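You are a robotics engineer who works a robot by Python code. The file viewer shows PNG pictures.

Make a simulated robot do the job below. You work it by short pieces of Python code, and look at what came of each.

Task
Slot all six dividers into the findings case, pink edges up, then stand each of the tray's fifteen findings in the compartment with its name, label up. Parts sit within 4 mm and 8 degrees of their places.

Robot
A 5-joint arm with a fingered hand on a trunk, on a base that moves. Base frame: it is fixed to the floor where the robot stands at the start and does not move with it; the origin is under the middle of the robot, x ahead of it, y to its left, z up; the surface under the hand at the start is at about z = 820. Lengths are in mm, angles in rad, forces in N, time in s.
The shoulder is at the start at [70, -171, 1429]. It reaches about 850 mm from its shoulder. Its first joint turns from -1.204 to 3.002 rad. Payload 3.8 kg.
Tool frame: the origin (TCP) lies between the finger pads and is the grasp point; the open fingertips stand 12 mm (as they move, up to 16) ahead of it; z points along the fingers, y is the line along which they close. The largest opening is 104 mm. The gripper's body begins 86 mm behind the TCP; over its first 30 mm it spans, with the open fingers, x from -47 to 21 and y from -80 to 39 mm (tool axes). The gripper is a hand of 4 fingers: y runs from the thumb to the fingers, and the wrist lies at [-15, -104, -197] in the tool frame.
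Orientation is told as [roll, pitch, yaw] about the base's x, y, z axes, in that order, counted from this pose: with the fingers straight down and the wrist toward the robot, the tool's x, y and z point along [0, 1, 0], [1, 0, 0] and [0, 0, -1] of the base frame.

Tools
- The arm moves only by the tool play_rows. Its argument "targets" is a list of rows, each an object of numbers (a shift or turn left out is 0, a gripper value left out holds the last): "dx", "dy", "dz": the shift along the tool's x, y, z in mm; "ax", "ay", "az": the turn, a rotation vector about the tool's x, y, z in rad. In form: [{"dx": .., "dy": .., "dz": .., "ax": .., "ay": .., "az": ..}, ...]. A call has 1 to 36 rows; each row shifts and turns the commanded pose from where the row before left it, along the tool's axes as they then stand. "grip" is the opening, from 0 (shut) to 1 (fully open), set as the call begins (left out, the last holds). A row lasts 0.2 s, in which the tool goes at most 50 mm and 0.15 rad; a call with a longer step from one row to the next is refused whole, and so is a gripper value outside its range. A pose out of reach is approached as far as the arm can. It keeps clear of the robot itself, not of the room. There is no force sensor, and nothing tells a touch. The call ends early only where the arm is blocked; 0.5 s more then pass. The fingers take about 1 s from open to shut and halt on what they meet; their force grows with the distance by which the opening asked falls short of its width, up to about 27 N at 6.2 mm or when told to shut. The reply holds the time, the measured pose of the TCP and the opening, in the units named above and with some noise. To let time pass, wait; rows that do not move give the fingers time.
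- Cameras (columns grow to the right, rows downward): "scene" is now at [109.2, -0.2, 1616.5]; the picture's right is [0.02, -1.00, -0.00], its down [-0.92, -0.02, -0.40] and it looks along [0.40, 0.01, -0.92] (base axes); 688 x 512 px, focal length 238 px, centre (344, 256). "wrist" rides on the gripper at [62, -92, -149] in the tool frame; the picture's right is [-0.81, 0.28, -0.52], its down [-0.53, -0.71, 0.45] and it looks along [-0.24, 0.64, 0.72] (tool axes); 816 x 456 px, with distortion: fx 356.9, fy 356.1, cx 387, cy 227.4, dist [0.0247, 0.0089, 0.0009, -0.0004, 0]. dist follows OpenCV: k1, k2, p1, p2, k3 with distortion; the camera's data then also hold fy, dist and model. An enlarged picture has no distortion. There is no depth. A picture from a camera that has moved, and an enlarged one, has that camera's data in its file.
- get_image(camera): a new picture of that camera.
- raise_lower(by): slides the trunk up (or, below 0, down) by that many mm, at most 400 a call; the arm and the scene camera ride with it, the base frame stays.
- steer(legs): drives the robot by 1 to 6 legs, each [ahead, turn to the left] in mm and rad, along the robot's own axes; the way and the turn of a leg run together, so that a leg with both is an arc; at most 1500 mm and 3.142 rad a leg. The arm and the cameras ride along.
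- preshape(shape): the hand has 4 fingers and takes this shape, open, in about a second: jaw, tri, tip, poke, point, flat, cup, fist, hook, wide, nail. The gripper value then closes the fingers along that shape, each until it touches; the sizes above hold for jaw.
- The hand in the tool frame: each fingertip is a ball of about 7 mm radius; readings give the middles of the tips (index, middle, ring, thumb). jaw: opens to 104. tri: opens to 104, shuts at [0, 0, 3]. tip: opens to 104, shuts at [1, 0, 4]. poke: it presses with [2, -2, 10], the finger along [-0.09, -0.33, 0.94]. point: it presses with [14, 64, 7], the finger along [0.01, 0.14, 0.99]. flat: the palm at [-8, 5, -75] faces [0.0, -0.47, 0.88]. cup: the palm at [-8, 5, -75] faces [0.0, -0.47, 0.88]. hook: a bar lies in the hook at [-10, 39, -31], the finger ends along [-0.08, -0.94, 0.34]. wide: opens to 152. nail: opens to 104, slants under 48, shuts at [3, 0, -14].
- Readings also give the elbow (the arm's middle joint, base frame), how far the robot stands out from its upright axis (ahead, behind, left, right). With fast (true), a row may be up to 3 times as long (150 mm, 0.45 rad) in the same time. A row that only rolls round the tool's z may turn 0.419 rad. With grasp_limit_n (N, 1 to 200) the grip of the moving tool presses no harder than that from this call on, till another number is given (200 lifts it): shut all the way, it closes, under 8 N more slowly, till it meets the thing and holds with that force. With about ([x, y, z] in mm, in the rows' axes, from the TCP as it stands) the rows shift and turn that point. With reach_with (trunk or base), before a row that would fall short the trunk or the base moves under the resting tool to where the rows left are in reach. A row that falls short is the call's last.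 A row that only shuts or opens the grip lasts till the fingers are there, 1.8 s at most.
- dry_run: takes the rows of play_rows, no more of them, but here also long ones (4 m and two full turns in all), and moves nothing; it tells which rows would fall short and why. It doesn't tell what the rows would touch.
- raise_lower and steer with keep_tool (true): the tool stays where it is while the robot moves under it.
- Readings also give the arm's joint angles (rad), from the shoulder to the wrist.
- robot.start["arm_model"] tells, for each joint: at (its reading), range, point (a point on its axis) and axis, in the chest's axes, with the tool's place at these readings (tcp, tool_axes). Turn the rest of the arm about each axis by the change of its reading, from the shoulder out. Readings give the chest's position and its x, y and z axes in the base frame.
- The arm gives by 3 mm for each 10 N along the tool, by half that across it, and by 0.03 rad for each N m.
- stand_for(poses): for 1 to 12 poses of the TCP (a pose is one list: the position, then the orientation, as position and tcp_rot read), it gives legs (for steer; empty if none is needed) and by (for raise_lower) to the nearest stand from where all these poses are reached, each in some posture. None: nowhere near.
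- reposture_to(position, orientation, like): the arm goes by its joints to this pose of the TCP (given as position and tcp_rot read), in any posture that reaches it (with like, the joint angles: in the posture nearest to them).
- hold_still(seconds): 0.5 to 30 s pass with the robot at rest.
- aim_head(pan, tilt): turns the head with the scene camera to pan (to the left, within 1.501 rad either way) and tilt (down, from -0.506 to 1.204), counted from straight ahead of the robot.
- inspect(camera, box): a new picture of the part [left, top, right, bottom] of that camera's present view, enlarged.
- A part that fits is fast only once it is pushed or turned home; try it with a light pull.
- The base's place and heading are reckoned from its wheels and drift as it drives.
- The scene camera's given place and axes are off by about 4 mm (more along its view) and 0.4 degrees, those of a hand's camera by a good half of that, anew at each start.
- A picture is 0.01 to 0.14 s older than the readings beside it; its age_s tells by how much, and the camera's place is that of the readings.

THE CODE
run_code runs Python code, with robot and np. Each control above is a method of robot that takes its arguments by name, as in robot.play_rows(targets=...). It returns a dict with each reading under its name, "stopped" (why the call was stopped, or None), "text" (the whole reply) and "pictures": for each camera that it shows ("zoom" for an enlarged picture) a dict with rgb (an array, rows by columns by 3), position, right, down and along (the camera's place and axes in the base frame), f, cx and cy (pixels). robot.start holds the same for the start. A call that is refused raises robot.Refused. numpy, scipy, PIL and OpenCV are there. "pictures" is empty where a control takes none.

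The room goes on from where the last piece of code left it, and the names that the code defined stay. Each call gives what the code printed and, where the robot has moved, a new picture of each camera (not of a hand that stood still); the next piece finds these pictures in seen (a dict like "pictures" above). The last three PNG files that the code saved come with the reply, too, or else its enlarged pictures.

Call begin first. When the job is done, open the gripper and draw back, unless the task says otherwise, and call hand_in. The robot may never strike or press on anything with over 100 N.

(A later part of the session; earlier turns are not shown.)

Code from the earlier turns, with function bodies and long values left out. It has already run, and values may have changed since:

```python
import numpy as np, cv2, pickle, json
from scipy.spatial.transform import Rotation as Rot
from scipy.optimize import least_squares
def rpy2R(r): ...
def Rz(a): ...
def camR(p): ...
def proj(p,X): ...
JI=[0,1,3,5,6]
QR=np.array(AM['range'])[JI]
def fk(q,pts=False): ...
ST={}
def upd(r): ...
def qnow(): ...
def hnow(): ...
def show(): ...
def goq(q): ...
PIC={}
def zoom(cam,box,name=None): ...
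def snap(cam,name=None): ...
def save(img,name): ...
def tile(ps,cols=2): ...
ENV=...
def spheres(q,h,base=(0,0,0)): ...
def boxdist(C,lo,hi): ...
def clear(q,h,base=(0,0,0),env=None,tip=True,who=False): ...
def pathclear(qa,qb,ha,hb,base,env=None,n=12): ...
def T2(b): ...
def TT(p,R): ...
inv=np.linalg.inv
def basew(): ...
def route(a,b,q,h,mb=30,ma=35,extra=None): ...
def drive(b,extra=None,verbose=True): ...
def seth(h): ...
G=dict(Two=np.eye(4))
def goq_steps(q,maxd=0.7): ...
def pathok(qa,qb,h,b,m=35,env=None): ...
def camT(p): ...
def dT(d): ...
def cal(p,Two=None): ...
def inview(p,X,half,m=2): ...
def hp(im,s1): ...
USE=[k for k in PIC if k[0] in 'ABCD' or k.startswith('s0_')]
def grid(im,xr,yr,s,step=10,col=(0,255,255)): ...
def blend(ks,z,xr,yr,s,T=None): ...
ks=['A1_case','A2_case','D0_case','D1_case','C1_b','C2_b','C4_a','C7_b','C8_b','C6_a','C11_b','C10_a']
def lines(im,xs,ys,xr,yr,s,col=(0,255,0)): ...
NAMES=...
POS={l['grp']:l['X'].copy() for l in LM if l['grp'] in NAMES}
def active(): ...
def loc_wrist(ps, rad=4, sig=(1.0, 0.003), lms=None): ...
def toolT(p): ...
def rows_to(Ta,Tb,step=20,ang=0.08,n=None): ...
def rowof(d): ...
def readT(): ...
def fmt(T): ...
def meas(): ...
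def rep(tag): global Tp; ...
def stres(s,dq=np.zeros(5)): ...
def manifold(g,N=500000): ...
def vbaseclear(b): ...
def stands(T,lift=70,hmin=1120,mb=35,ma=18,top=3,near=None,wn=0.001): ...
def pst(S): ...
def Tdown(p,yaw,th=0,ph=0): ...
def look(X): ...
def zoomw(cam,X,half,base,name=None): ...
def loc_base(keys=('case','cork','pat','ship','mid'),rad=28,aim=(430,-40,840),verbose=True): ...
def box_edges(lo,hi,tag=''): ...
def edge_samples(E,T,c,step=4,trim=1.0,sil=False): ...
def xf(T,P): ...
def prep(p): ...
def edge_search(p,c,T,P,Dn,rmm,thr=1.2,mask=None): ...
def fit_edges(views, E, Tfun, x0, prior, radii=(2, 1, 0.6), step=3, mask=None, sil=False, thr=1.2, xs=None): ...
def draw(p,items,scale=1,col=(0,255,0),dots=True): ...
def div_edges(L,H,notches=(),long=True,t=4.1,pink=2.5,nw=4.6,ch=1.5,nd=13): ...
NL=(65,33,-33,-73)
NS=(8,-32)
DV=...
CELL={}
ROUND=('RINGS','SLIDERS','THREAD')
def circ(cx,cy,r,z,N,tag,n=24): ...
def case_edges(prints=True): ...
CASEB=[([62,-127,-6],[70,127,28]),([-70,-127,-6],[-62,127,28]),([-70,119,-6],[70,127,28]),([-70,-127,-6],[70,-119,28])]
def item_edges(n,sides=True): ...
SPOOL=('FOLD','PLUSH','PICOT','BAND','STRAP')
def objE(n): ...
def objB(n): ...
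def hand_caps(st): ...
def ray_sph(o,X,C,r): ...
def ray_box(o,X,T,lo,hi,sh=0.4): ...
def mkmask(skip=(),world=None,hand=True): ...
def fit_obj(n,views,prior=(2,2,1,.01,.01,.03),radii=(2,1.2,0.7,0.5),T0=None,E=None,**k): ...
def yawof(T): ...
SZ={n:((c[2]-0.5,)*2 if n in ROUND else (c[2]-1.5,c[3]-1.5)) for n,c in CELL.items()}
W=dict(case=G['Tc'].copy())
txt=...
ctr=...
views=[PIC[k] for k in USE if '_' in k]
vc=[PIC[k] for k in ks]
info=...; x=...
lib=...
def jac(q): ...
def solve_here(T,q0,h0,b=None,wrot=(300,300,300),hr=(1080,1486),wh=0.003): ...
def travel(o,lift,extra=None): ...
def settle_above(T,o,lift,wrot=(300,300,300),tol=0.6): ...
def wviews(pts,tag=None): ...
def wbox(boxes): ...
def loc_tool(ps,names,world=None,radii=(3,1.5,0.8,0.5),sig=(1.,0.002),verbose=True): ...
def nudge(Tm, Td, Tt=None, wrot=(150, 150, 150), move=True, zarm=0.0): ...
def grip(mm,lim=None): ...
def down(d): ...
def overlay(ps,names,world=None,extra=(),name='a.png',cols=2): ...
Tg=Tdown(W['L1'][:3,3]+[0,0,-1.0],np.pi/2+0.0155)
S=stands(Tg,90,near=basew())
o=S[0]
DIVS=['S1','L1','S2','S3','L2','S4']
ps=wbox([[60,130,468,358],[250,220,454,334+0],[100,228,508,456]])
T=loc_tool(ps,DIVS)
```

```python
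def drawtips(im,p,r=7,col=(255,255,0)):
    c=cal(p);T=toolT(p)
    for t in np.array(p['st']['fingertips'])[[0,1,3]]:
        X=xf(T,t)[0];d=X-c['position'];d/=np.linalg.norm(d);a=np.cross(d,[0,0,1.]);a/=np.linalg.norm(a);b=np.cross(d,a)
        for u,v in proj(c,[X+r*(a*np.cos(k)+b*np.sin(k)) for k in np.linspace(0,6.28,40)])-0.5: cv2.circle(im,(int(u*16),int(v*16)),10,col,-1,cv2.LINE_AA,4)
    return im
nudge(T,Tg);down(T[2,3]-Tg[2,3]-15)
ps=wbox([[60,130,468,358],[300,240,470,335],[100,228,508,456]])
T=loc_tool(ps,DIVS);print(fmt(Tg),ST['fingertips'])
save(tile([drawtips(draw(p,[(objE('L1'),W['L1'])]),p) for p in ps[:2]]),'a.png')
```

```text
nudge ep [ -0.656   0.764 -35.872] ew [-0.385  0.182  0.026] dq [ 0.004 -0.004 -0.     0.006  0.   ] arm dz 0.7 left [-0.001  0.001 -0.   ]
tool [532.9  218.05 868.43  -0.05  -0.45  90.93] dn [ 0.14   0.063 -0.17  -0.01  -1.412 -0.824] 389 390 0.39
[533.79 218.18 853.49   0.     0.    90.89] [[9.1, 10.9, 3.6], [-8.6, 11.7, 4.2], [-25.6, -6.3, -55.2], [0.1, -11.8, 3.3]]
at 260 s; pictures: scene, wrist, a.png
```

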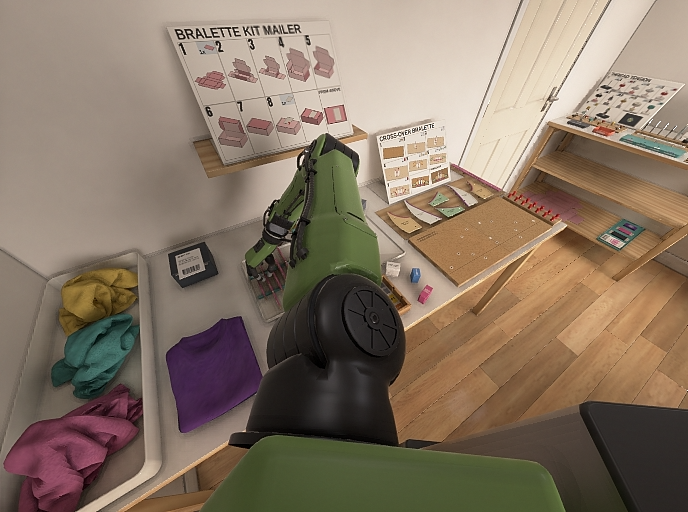

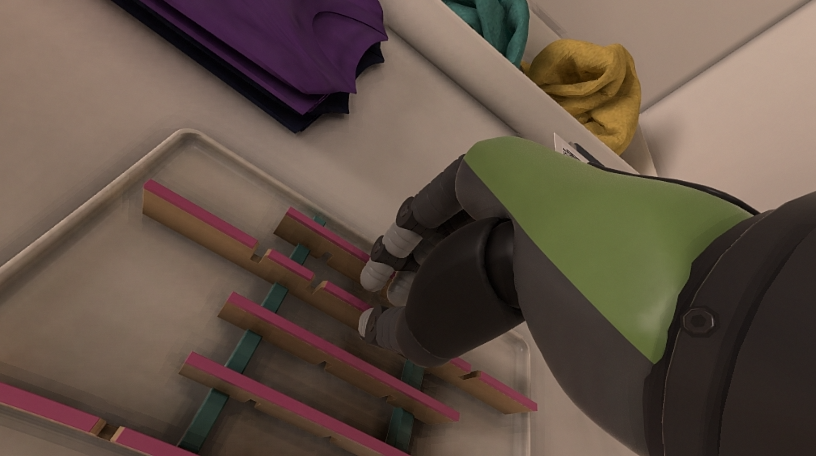

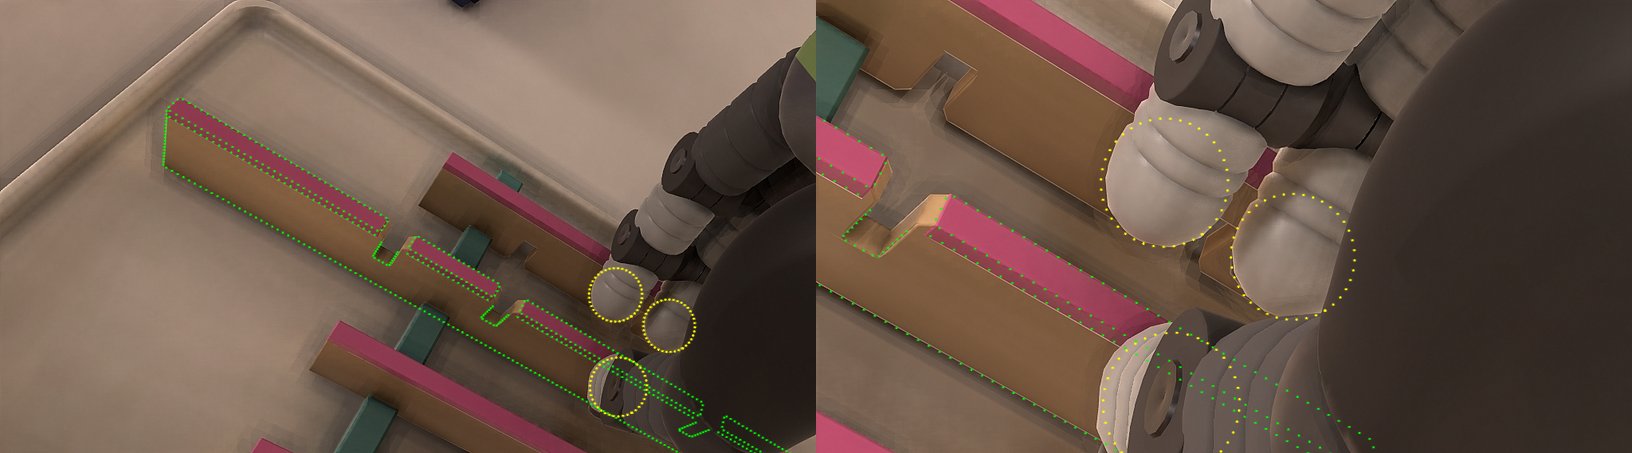

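```python
down(T[2,3]-Tg[2,3])
ps=wbox([[60,130,468,358],[100,228,508,456]]);T=loc_tool(ps,DIVS)
grip(0,15);upd(robot.hold_still(seconds=0.5));print(ST['opening'],ST['fingertips'])
ps=wbox([[60,130,468,358],[100,228,508,456],[300,240,470,335]]);T=loc_tool(ps,[d for d in DIVS if d!='L1'])
Tl,x,info=fit_obj('L1',ps,(1,1,1,.05,.01,.02));print('L1 moved',x,info['n'],info['rms']);print('in hand',(inv(T)@Tl))
overlay(ps,DIVS,dict(W,L1=Tl))
```

```text
tool [533.24 219.59 854.66  -0.19  -0.81  91.04] dn [ 0.032 -0.14   0.573 -0.386  0.056  1.318] 70 71 0.43
2.4 [[9.1, 7.4, 3.1], [-8.9, 6.1, 3.6], [-24.9, -6.1, -64.3], [-0.3, -6.7, 2.0]]
tool [533.17 219.15 854.91  -0.12  -0.86  91.1 ] dn [-0.021 -0.058 -0.27  -0.409 -0.013  0.953] 194 195 0.34
L1 moved [-0.323  0.371  0.367 -0.041 -0.002 -0.002] 178 0.4806381580882794
in hand [[ 1.     0.006 -0.004 -0.919]
 [ 0.006 -1.    -0.026 -1.363]
 [-0.004  0.026 -1.     0.034]
 [ 0.     0.     0.     1.   ]]
at 262 s; pictures: scene, wrist, a.png
```

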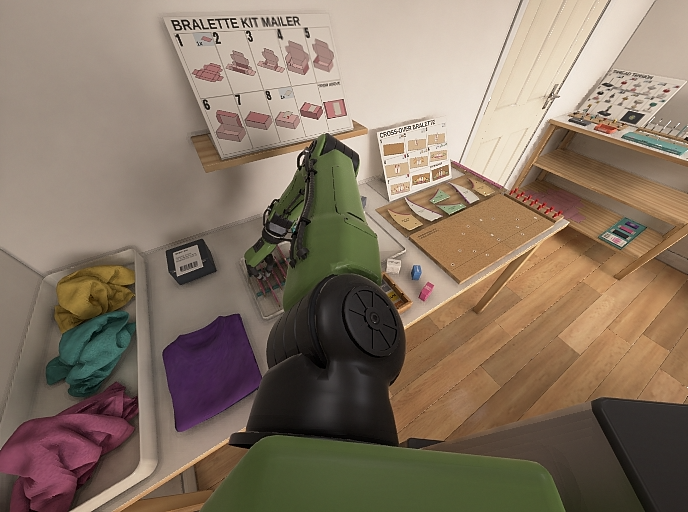

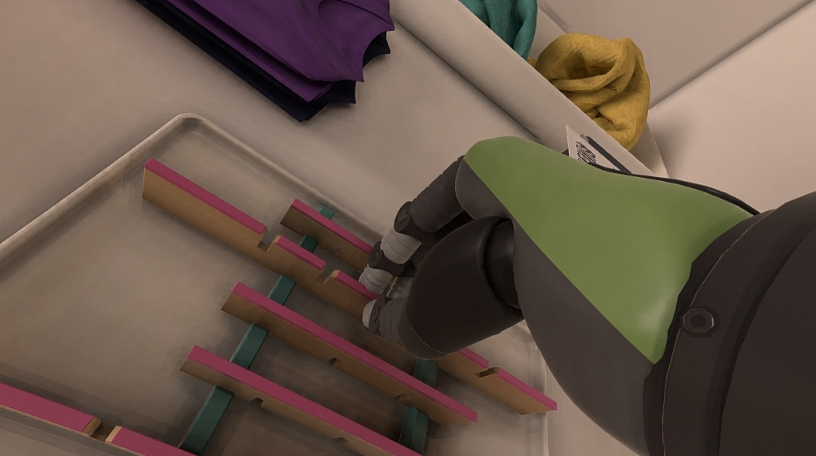

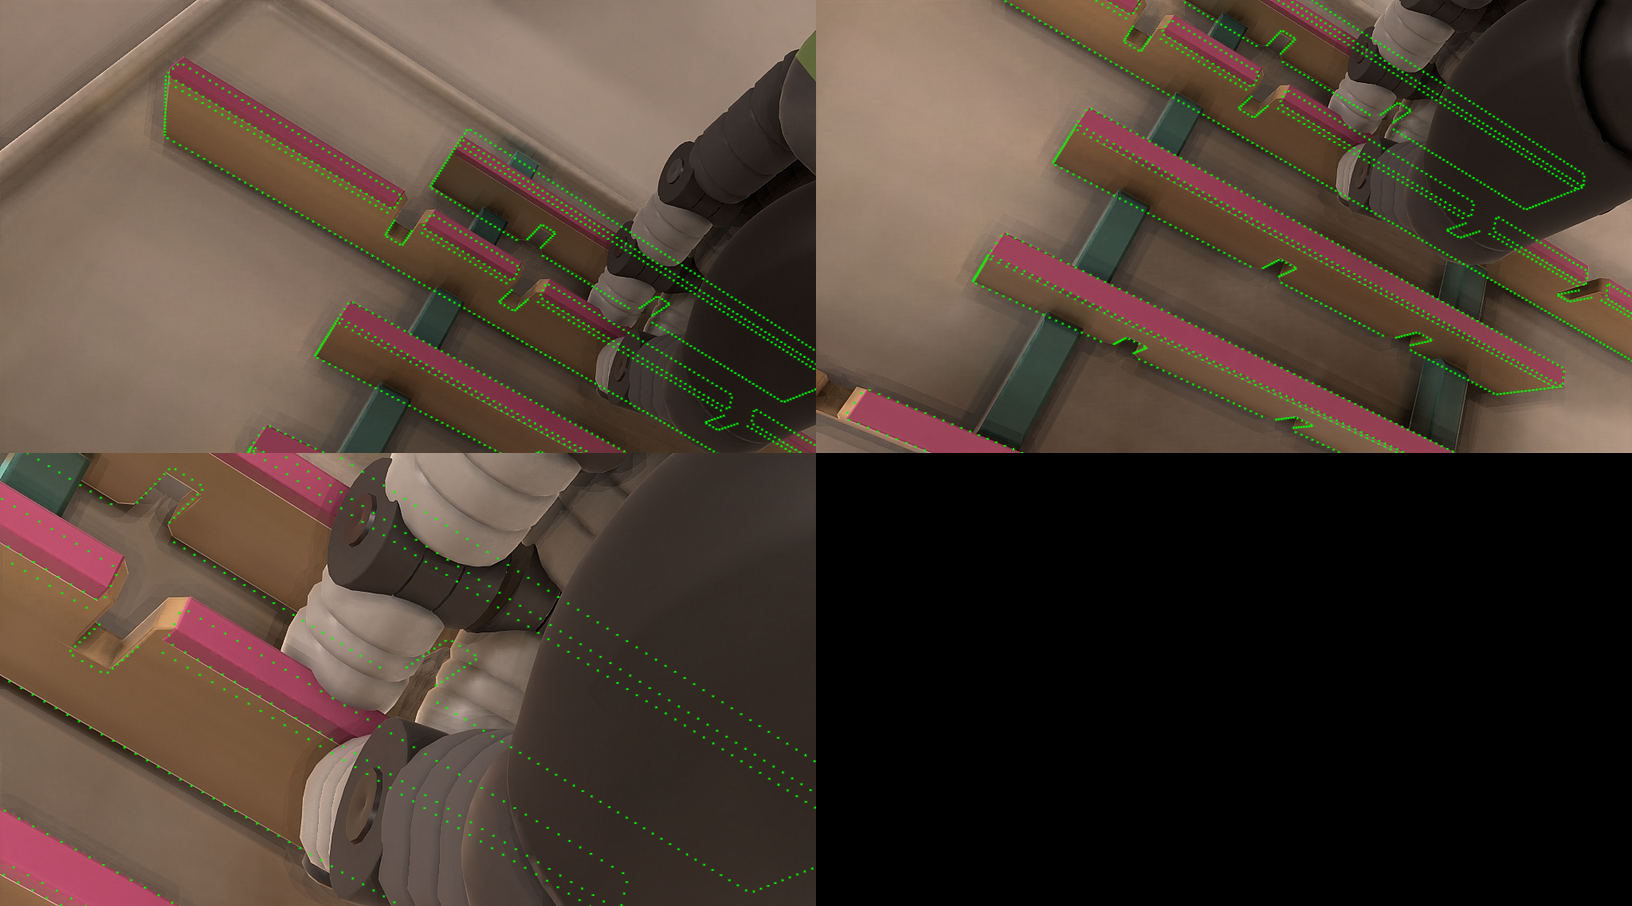

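```python
lib = r'''
def div_edges(L,H,notches=(),long=True,t=4.2,pink=2.5,nw=4.8,ch=1.6,nd=13.2):
    E=[];ex,ey,ez=np.eye(3);a=L/2
    def e(p,q,N,tag): E.append((np.array(p,float),np.array(q,float),N,tag))
    cuts=[-a]+[v for n in sorted(notches) for v in (n-nw/2-ch,n+nw/2+ch)]+[a];segs=list(zip(cuts[::2],cuts[1::2]))
    for s in (-1,1):
        y=s*t/2
        for x0,x1 in (segs if long else [(-a,a)]):
            e([x0,y,0],[x1,y,0],[ez,s*ey],('P',-s*ey-0.01*ez,True));e([x0,y,-pink],[x1,y,-pink],[s*ey],('P',ez,False))
        y=s*2.0
        for x0,x1 in ([(-a,a)] if long else segs): e([x0,y,-H],[x1,y,-H],[-ez,s*ey],'bot')
        for k in(-1,1): e([k*a,y,-pink],[k*a,y,-H],[k*ex,s*ey],'end')
        for n in notches:
            for k in(-1,1):
                if long: e([n+k*nw/2,y,-pink-1.5],[n+k*nw/2,y,-nd],[s*ey],'notch')
                else: e([n+k*nw/2,y,-H+3.5],[n+k*nw/2,y,-H+nd],[s*ey],'notch')
            z=-nd if long else -H+nd;e([n-nw/2,y,z],[n+nw/2,y,z],[s*ey],'notchb')
    for x0,x1 in (segs if long else [(-a,a)]):
        e([x0,-t/2,0],[x0,t/2,0],[ez],('P',ex,False));e([x1,-t/2,0],[x1,t/2,0],[ez],('P',-ex,False))
    for k in(-1,1): e([k*a,-2,-H],[k*a,2,-H],[-ez,k*ex],'botx')
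    return E
def xfE(E,T):
    R=T[:3,:3]
    return [(xf(T,a)[0],xf(T,b)[0],None if N is None else [R@v for v in N],t if isinstance(t,str) else (t[0],R@t[1],t[2])) for a,b,N,t in E]
def edge_samples(E,T,c,step=4,trim=1.0,sil=False):
    o=(inv(T)@np.r_[c['position'],1])[:3];P=[];Dn=[];Id=[]
    for k,(P0,P1,N,tag) in enumerate(E):
        L=np.linalg.norm(P1-P0);st=step if L>30 else min(step,1.5);n=max(1,int((L-2*trim)/st)+1);t=(trim+(np.arange(n)+.5)/n*(L-2*trim))/L;X=P0+np.outer(t,P1-P0)
        v=o-X;v/=np.linalg.norm(v,axis=1)[:,None]
        if N is not None:
            d=np.array([v@nn for nn in N]);m=d.max(0)>0.12
            if (sil or (not isinstance(tag,str) and tag[2])) and len(N)>1: m&=d.min(0)<0.0
        else: m=np.ones(n,bool)
        P.append(X[m]);Dn.append(np.tile((P1-P0)/L,(m.sum(),1)));Id+=[k]*int(m.sum())
    return np.vstack(P),np.vstack(Dn),np.array(Id,int)
def edge_search(p,c,T,P,Dn,rmm,thr=1.2,mask=None,ins=None):
    Xw=xf(T,P);uv=proj(c,Xw);t=proj(c,Xw+Dn@T[:3,:3].T*0.5)-uv;tl=np.linalg.norm(t,axis=1);t/=np.maximum(tl,1e-9)[:,None];n=np.c_[-t[:,1],t[:,0]]
    dep=(Xw-c['position'])@c['along'];sc=c['f']/np.maximum(dep,30);H,W_=p['rgb'].shape[:2]
    rp=np.maximum(rmm*sc,1.5);K=int(min(np.ceil(rp.max())+2,60));s=np.arange(-K,K+.1,0.5)
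    ok=(dep>40)&(uv[:,0]>4)&(uv[:,0]<W_-4)&(uv[:,1]>4)&(uv[:,1]<H-4)&(tl>0.1*sc*0.5)
    lab=prep(p);prof=0
    for a in (-1.5,0,1.5):
        g=np.clip(uv[:,None]+n[:,None]*s[None,:,None]+t[:,None]*a-0.5,-5,3000).astype(np.float32)
        prof=prof+cv2.remap(lab,g[...,0],g[...,1],cv2.INTER_CUBIC,borderMode=cv2.BORDER_REPLICATE)/3
    dd=prof[:,2:]-prof[:,:-2];gr=np.linalg.norm(dd,axis=2);ss=s[1:-1]
    if ins is not None:
        pm=np.abs(ins).sum(1)>0
        if pm.any():
            sg=np.sign(((proj(c,Xw+ins@T[:3,:3].T*0.5)-uv)*n).sum(1))
            gr=np.where(pm[:,None],np.maximum((dd[...,1]-0.5*dd[...,2])*sg[:,None],0),gr)
    pk=np.zeros_like(gr,bool);pk[:,1:-1]=(gr[:,1:-1]>=gr[:,:-2])&(gr[:,1:-1]>gr[:,2:])
    scr=np.where(pk&(np.abs(ss)[None]<=rp[:,None]),gr*np.exp(-0.7*(ss[None]/rp[:,None])**2),0);j=np.clip(scr.argmax(1),1,len(ss)-2);i=np.arange(len(P))
    a,b_,cc=gr[i,j-1],gr[i,j],gr[i,j+1];off=ss[j]+0.5*np.clip(0.5*(a-cc)/np.minimum(a-2*b_+cc,-1e-9),-1,1)
    ok&=(scr[i,j]>0)&(b_>thr)
    if ins is not None: ok&=~pm|(b_>3)
    if mask is not None: ok&=~mask(c,Xw,uv)
    return ok,uv+n*off[:,None],n,sc,b_
def fit_edges(views,E,Tfun,x0,prior,radii=(2,1,0.6),step=3,mask=None,sil=False,thr=1.2,extra=None):
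    x=np.array(x0,float);cs=[cal(p) for p in views]
    INS=np.array([np.zeros(3) if isinstance(e[3],str) else e[3][1] for e in E]);pr=np.array(prior,float)
    for rmm in radii:
        ob=[]
        for k,(p,c) in enumerate(zip(views,cs)):
            T=Tfun(x,k);P,Dn,Id=edge_samples(E,T,c,step,sil=sil)
            if not len(P): continue
            ok,uv,n,sc,g=edge_search(p,c,T,P,Dn,rmm,thr,mask,INS[Id])
            if ok.any(): ob.append((k,P[ok],uv[ok],n[ok],np.sqrt(0.4**2+(0.12*sc[ok])**2)/np.sqrt(np.clip(g[ok]/5,0.2,1)),sc[ok],Id[ok]))
        if not ob: return x,dict(n=0,tot=0,rms=9,sd=np.ones(len(x))*99,ob=[])
        def f(y): return np.concatenate([((proj(cs[k],xf(Tfun(y,k),P))-uv)*n).sum(1)/sg for k,P,uv,n,sg,_,_ in ob])
        def jn(f,r): return np.stack([(f(x+np.eye(len(x))[i]*pr[i]*1e-3)-r)/(pr[i]*1e-3) for i in range(len(x))],1)
        for it in range(5):
            r=f(x);J=jn(f,r);cs_=max(1.5,rmm*(6 if it==0 else 3 if it==1 else 2))
            w=0.3/(1+(r/cs_)**2)**2;Hh=J.T@(J*w[:,None])+np.diag(1/pr**2);g=J.T@(w*r)+(x-np.array(x0))/pr**2
            if extra is not None:
                re=extra(x);Je=jn(extra,re);Hh=Hh+Je.T@Je;g=g+Je.T@re
            x=x-np.linalg.solve(Hh,g)
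    r=f(x);inl=np.abs(r)<2
    return x,dict(n=int(inl.sum()),tot=len(r),rms=float(np.sqrt(np.mean(r[inl]**2))) if inl.any() else 9,sd=np.sqrt(np.diag(inv(Hh))),ob=ob,r=r)
def ray_box(o,X,T,lo,hi,sh=0.4):
    Ti=inv(T);o=xf(Ti,o)[0];Xl=xf(Ti,X);d=Xl-o;L=np.linalg.norm(d,axis=1);d=np.where(np.abs(d)<1e-9,1e-9,d)
    own=boxdist(Xl,lo,hi)<2.2;sh=np.where(own,0.5,sh)[:,None]
    t1=(np.array(lo)+sh-o)/d;t2=(np.array(hi)-sh-o)/d;a=np.minimum(t1,t2).max(1);b=np.maximum(t1,t2).min(1)
    return (a<b)&(a<1-1.5/L)&(b>0)
def loc_tool(ps,names,world=None,radii=(2.5,1.5,0.8,0.5),sig=(1.,0.002),verbose=True):
    world=world or W
    for p in ps: p.pop('dn',None)
    E=[]
    for n in names: E+=xfE(objE(n),world[n])
    C=camT(cal(ps[0]));Ci=inv(C);m0=mkmask([],world)
    x,info=fit_edges(ps,E,lambda x,k:C@inv(dT(x))@Ci,np.zeros(6),[sig[0]]*3+[sig[1]]*3,radii[:2],mask=m0)
    for p in ps:p['dn']=x.copy()
    C2=camT(cal(ps[0]))
    x,info=fit_edges(ps,E,lambda y,k:C2@inv(dT(y))@Ci,x*0+x,[sig[0]]*3+[sig[1]]*3,radii[1:],mask=m0)
    for p in ps:p['dn']=x.copy()
    T=toolT(ps[0]);G['info']=info
    if verbose: print('tool',fmt(T),'dn',x*[1,1,1,1e3,1e3,1e3],info['n'],info.get('tot'),round(info['rms'],2))
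    return T
def drawfit(ps,info,name='b.png'):
    ims=[np.ascontiguousarray(p['rgb'].copy()) for p in ps];i=0
    for k,P,uv,n,sg,_,_ in info['ob']:
        for u,v in uv-0.5:
            cv2.circle(ims[k],(int(u*16),int(v*16)),14,(0,255,0) if abs(info['r'][i])<2 else (255,0,0),-1,cv2.LINE_AA,4);i+=1
    save(tile(ims),name)
'''
open('/workdir/lib13.py','w').write(lib); exec(lib)
T=loc_tool(ps,['S2','S3','L2','S4','S1']);drawfit(ps,G['info'])
Wt=dict(W)
for n in ('L1','S1','S2'):
    Wt[n],x,info=fit_obj(n,ps,(1,1,1,.05,.01,.02),radii=(3,2,1,.5));print(n,'moved',x,info['n'],info['tot'],info['rms'])
print('in hand',(inv(T)@Wt['L1']))
overlay(ps,DIVS,Wt)
```

```text
tool [532.87 219.23 854.59  -0.16  -0.65  91.09] dn [-0.2   -0.705  0.063 -3.628 -1.468 -0.38 ] 440 471 0.71
L1 moved [ 0.046 -0.366  1.444  0.023 -0.    -0.003] 320 322 0.7514662884979431
S1 moved [-0.267 -3.308 -0.46   0.144  0.001 -0.001] 154 154 0.641544685570522
S2 moved [-0.002  0.163  0.251 -0.002 -0.001  0.001] 233 237 0.5713670529721759
in hand [[ 1.     0.007 -0.003 -0.858]
 [ 0.007 -0.999  0.034 -0.687]
 [-0.003 -0.034 -0.999 -1.352]
 [ 0.     0.     0.     1.   ]]
at 262 s; pictures: b.png, a.png
```

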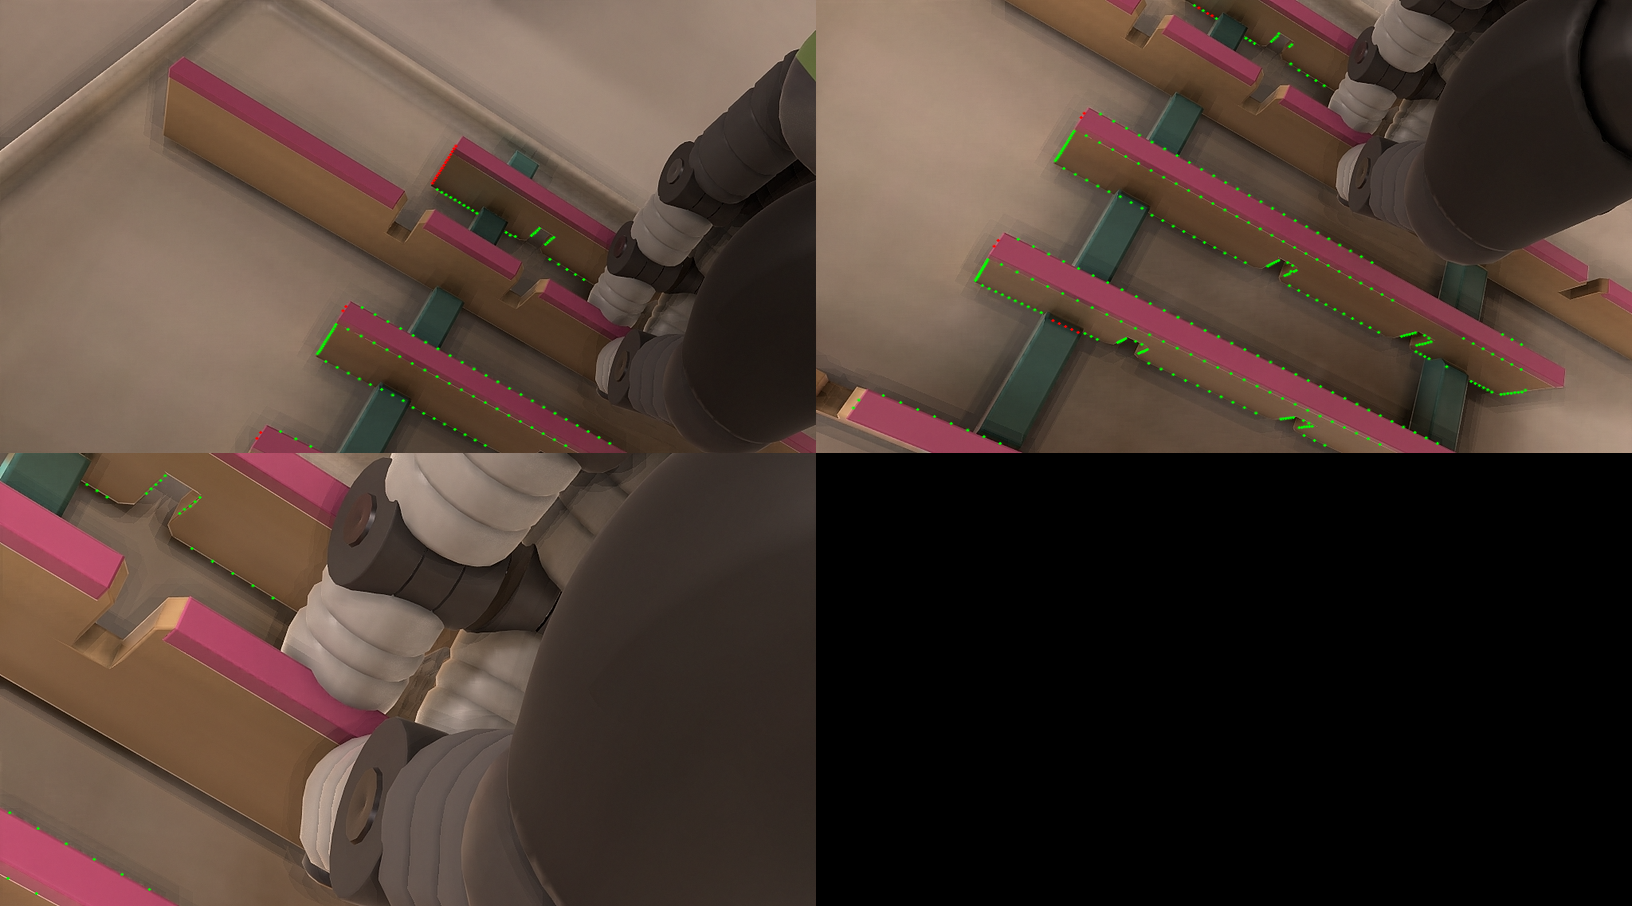

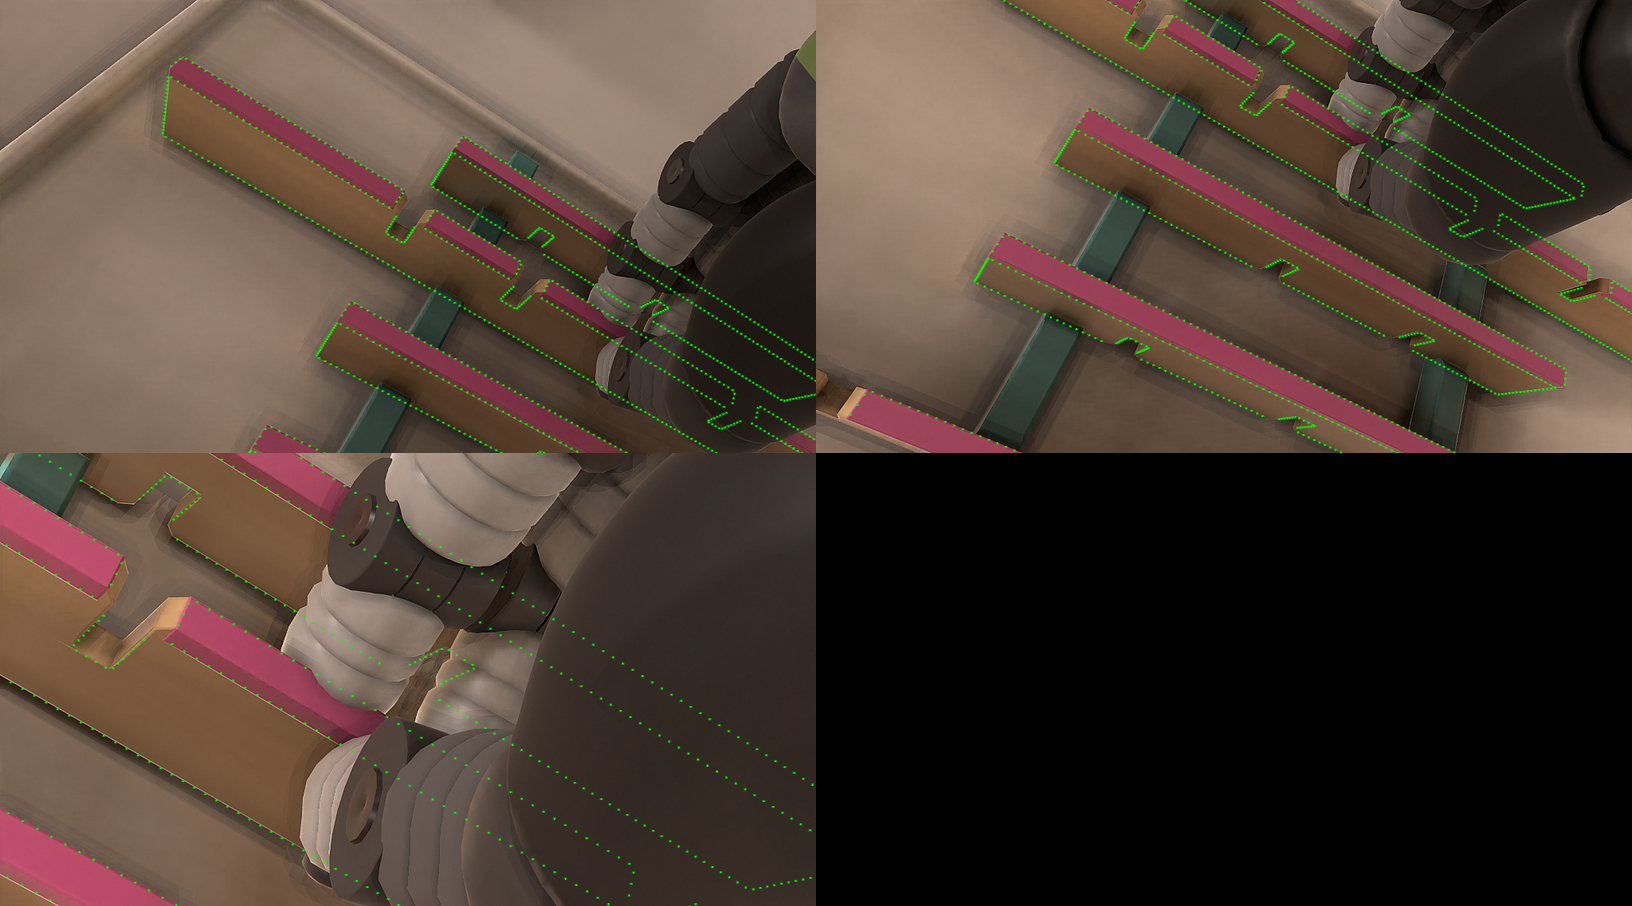

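```python
HELD=dict(n='L1',T=inv(T)@Wt['L1']);W.update({k:Wt[k] for k in('S1','S2')});W.pop('L1')
def held_fit(ps,sviews=(),prior=(1,1,1,.06,.02,.02),radii=(3,2,1,.5),verbose=True):
    n=HELD['n'];vs=list(ps)+list(sviews);Tt=toolT(ps[0]);T0=HELD['T']
    x,info=fit_edges(vs,objE(n),lambda x,k:Tt@T0@dT(x),np.zeros(6),prior,radii,mask=mkmask([n]))
    HELD['T']=T0@dT(x);H=HELD['T'];G['hinfo']=info
    if verbose: print('held',H[:3,3],'rot',np.degrees(Rot.from_matrix(H[:3,:3]@np.round(H[:3,:3]).T).as_rotvec()) if abs(abs(np.linalg.det(np.round(H[:3,:3])))-1)<1e-6 else '', 'moved',x[:3],np.degrees(x[3:]),info['n'],info['tot'],round(info['rms'],2),'sd',info['sd'][:3])
    return Tt@H
WB=[[60,130,468,358],[250,228,658,456],[100,130,304,244]]
down(-20);ps=wbox(WB);held_fit(ps);print(ST['opening'])
down(-70);ps=wbox(WB);Th=held_fit(ps);print(ST['opening'],ST['fingertips'])
overlay(ps,[],extra=[(objE('L1'),Th)])
```

```text
held [-0.89  -0.307 -0.768] rot [1.935 0.497 0.082] moved [-0.032 -0.4   -0.57 ] [-0.031 -0.306  0.305] 339 340 0.73 sd [0.053 0.223 0.358]
2.4
held [-0.922 -0.225 -0.564] rot [1.844 0.579 0.046] moved [-0.033 -0.089 -0.201] [-0.09  -0.082  0.038] 333 340 0.72 sd [0.057 0.225 0.363]
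2.4 [[9.1, 7.4, 3.1], [-8.9, 6.1, 3.6], [-24.9, -4.1, -66.0], [-0.3, -6.7, 2.0]]
at 264 s; pictures: scene, wrist, a.png
```

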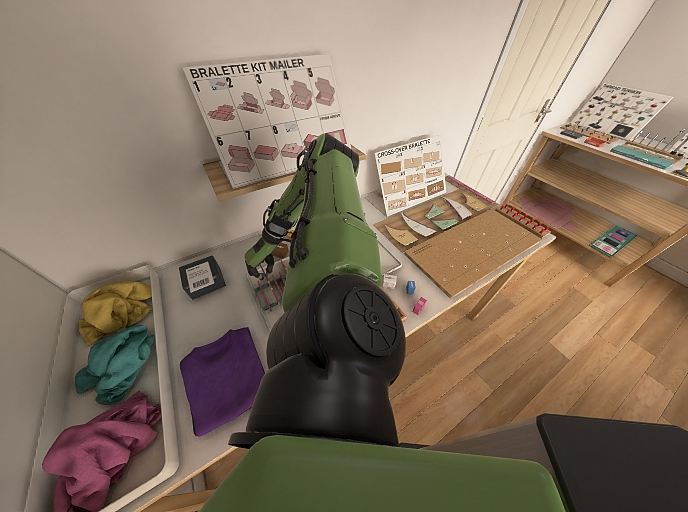

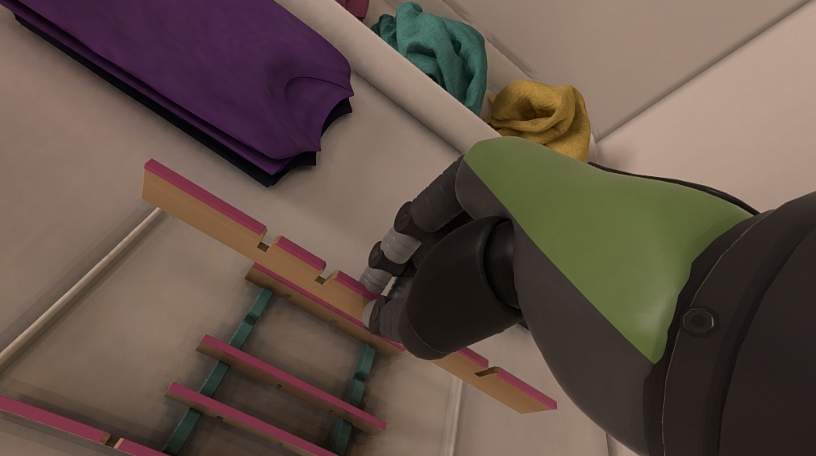

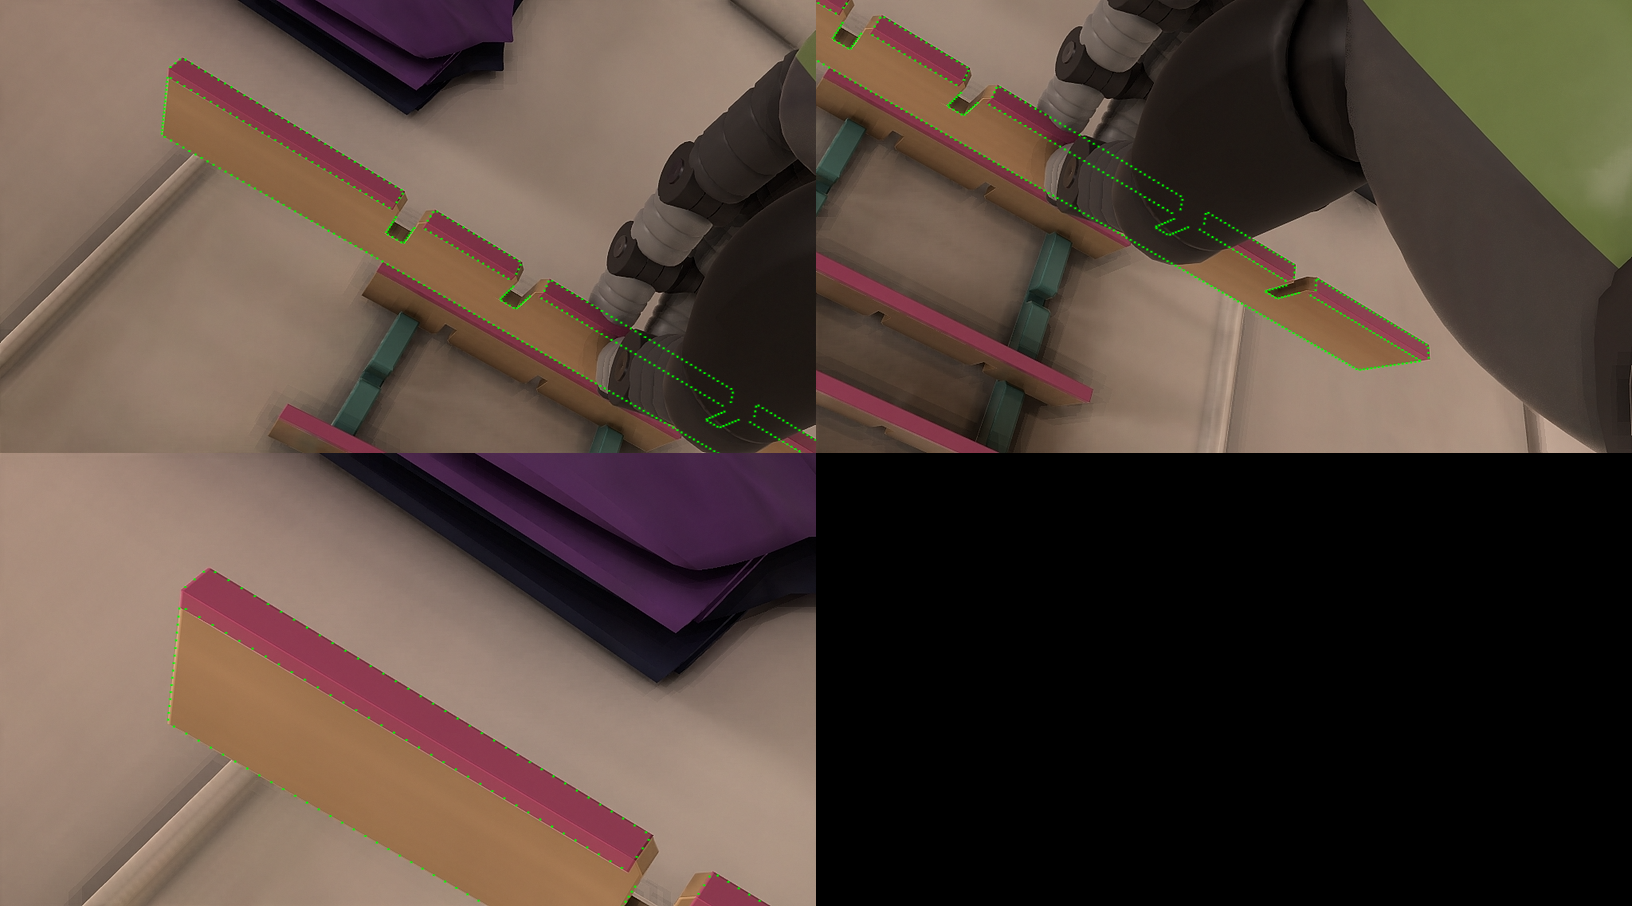

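```python
HP=np.array([(458,160),(468,136),(515,131),(590,158),(680,178),(756,206),(830,186),(830,470),(634,470),(585,424),(545,384),(524,336),(450,356),(402,330),(415,262),(465,222)],np.float32)
_hm=np.zeros((456,816),np.uint8);cv2.fillPoly(_hm,[HP.astype(np.int32)],1)
def mkmask(skip=(),world=None,hand=True):
    world=world or W
    def mask(c,X,uv):
        o=c['position'];m=np.zeros(len(X),bool);st=c['st']
        for n,T in world.items():
            if n in skip: continue
            for lo,hi in objB(n): m|=ray_box(o,X,T,lo,hi,-0.8 if n!='case' else 0.0)
        if hand:
            if c['cam']=='wrist':
                Tt=camT(c)@inv(G['Ttc']@dT(G['mount']['wrist']));cc=(X-o)@camR(c)
                u=np.clip(387+360*cc[:,0]/cc[:,2],0,815).astype(int);v=np.clip(227+359*cc[:,1]/cc[:,2],0,455).astype(int);m|=_hm[v,u]>0
                C,r=hand_caps(st);m|=ray_sph(o,X,xf(Tt,C),r)
            else:
                Two=c.get('Two',G['Two']);Tt=Two@TT(np.array(st['position']),rpy2R(st['tcp_rot']));C,r=hand_caps(st);m|=ray_sph(o,X,xf(Tt,C),r)
                M=np.array(st['chest axes']).T;Tch=Two@TT(st['chest position'],M);C,r=spheres(np.array(st['joint angles'])[JI],0);k=np.r_[0:12,12:18]
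                m|=ray_sph(o,X,xf(Tch,C[k]),r[k]*0.92);m|=ray_box(o,X,Tch,[-100,-105,-150],[150,105,45])
            if HELD and HELD['n'] not in skip:
                for lo,hi in objB(HELD['n']): m|=ray_box(o,X,Tt@HELD['T'],lo,hi,-1.2)
        return m
    return mask
ps=ps+wbox([[420,330,600,431],[230,215,400,310]])
Tt=toolT(ps[0]);T0=HELD['T']
for L in (243.6,244,244.4,244.8):
    x,info=fit_edges(ps,div_edges(L,26,NL),lambda x,k:Tt@T0@dT(x),np.zeros(6),(3,3,3,.06,.02,.02),(1.5,1,.5),mask=mkmask(['L1']))
    print(L,(T0@dT(x))[:3,3],np.degrees(x[3:]),info['n'],info['tot'],round(info['rms'],3),np.minimum(info['r']**2,6).sum())
drawfit(ps,info)
def slotT(n,pos):
    return W['case']@(TT([pos,0,26],Rz(np.pi/2)) if n[0]=='L' else TT([0,pos,26],np.eye(3)))
Td=slotT('L1',8);Tp=Td@inv(HELD['T']);print(fmt(Tp))
S=stands(Tp,100,near=basew(),top=6,wn=0.0003);pst(S)
```

```text
243.6 [-0.866 -0.435 -1.04 ] [-0.112  0.041  0.042] 556 556 0.738 302.6813595648
244 [-0.896 -0.285 -0.796] [-0.043  0.061  0.03 ] 555 560 0.71 302.105305154842
244.4 [-0.929 -0.114 -0.513] [0.028 0.098 0.009] 553 560 0.692 299.1067793692756
244.8 [-0.958  0.071 -0.217] [ 0.11   0.147 -0.017] 542 554 0.68 309.22652352226635
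[285.5   -6.69 853.92  -0.58  -1.98   0.92]
  b [-392.  254.] 42 q [-1.05  1.62  1.41 -0.27  2.21] h 1301 score 2.84 arm 123 base 224 self 160 room 5.1 dh 7 dq 0.05
  b [-339.  324.] 30 q [-0.99  1.68  1.51 -0.25  2.09] h 1284 score 2.83 arm 123 base 138 self 164 room 11.2 dh 8 dq 0.05
  b [-462.  238.] 59 q [-1.04  1.37  0.99  0.    2.22] h 1315 score 2.82 arm 123 base 246 self 140 room 4.3 dh 11 dq 0.04
  b [-376.  388.] 45 q [-0.9   1.29  0.95  0.15  1.89] h 1329 score 2.82 arm 123 base 96 self 134 room 4.6 dh 12 dq 0.05
  b [-248.  351.] 19 q [-0.93  1.66  1.74 -0.37  1.9 ] h 1283 score 2.81 arm 123 base 110 self 163 room 11.5 dh 9 dq 0.06
  b [-234.   -8.] 52 q [-0.53  0.81  2.1  -1.28  1.41] h 1326 score 2.81 arm 123 base 308 self 90 room 5.1 dh 12 dq 0.06
at 264 s; pictures: b.png
```

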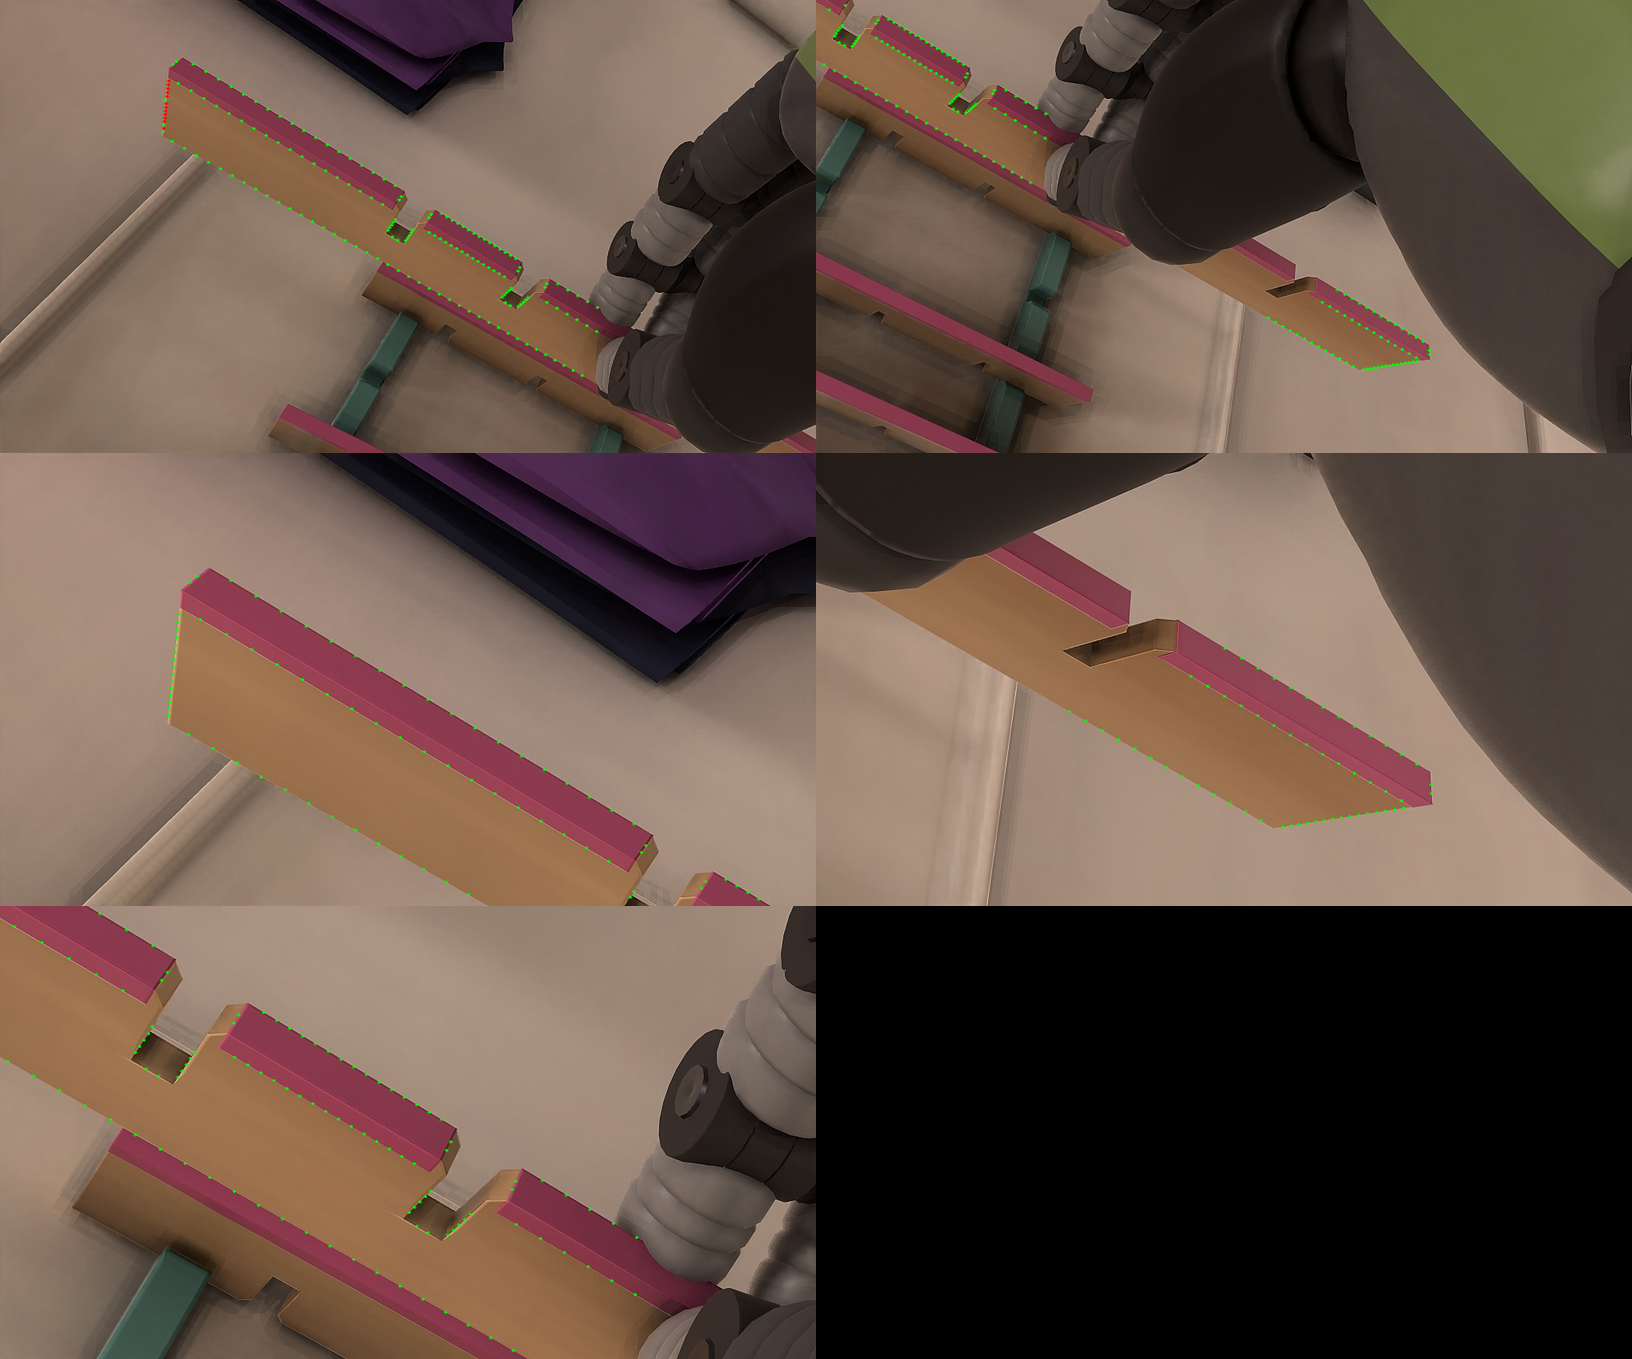

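```python
def held_pts():
    if not HELD: return []
    lo,hi=objB(HELD['n'])[0];xs=np.linspace(lo[0],hi[0],5)
    return [(xf(HELD['T'],[x,y,lo[2]])[0],6) for x in xs for y in (lo[1],hi[1])]
def clear(q,h,base=(0,0,0),env=None,tip=True,who=False):
    C,r=spheres(q,h,base)
    if tip:
        tp=[([0,45,0],15),([0,-45,0],15),([0,0,0],15),([-25,30,0],15)]+held_pts()
        p,R=fk(q);T=np.array([p+R@np.array(c,float) for c,_ in tp])+[0,0,h];T=T@Rz(base[2]).T+[base[0],base[1],0]
        C=np.vstack([C,T]);r=np.r_[r,[x for _,x in tp]]
    best=(1e9,None)
    for k,(lo,hi) in (env or ENV).items():
        d=boxdist(C,lo,hi)-r;i=int(d.argmin())
        if d[i]<best[0]:best=(float(d[i]),k,i)
    return best if who else best[0]
o=S[5];travel(o,140,held_pts());ps=loc_base();show()
ps=wbox(WB);held_fit(ps)
save(ps[0],'a.png')
```

```text
legs [[0.0, 0.142], [-278.401, 0.0], [0.0, -0.2]]
base [-237.643  -17.27     0.906] wanted [-233.886   -8.237    0.906]
loc {'BOWS': 2, 'RINGS': 1, 'THREAD': 1, 'PLUSH': 1, 'cork': 6, 'SNAPS': 1, 'BAND': 1, 'ship': 3, 'CLASPS': 1, 'LABELS': 1, 'SLIDERS': 1, 'STRAP': 1, 'pat': 6, 'NEEDLES': 1, 'floor': 27, 'HOOKS': 1} rms 0.10 dn [-0.    -0.004 -0.012  0.031  0.055 -0.052] base [-235.27    -9.366    0.904]
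t 275.6 p [271.3, -14.3, 994.7] rpy [-0.009, -0.033, 0.005] open 2.2 q [-0.536  0.81   2.101 -1.279  1.419] h 1466.6 base [-252.5, -5.6, 0.889]
held [-1.341 -0.367 -0.437] rot [1.815 0.859 0.137] moved [-0.42   0.138 -0.127] [-0.03  -0.281 -0.086] 395 395 0.64 sd [0.038 0.06  0.091]
at 276 s; pictures: scene, wrist, a.png
```

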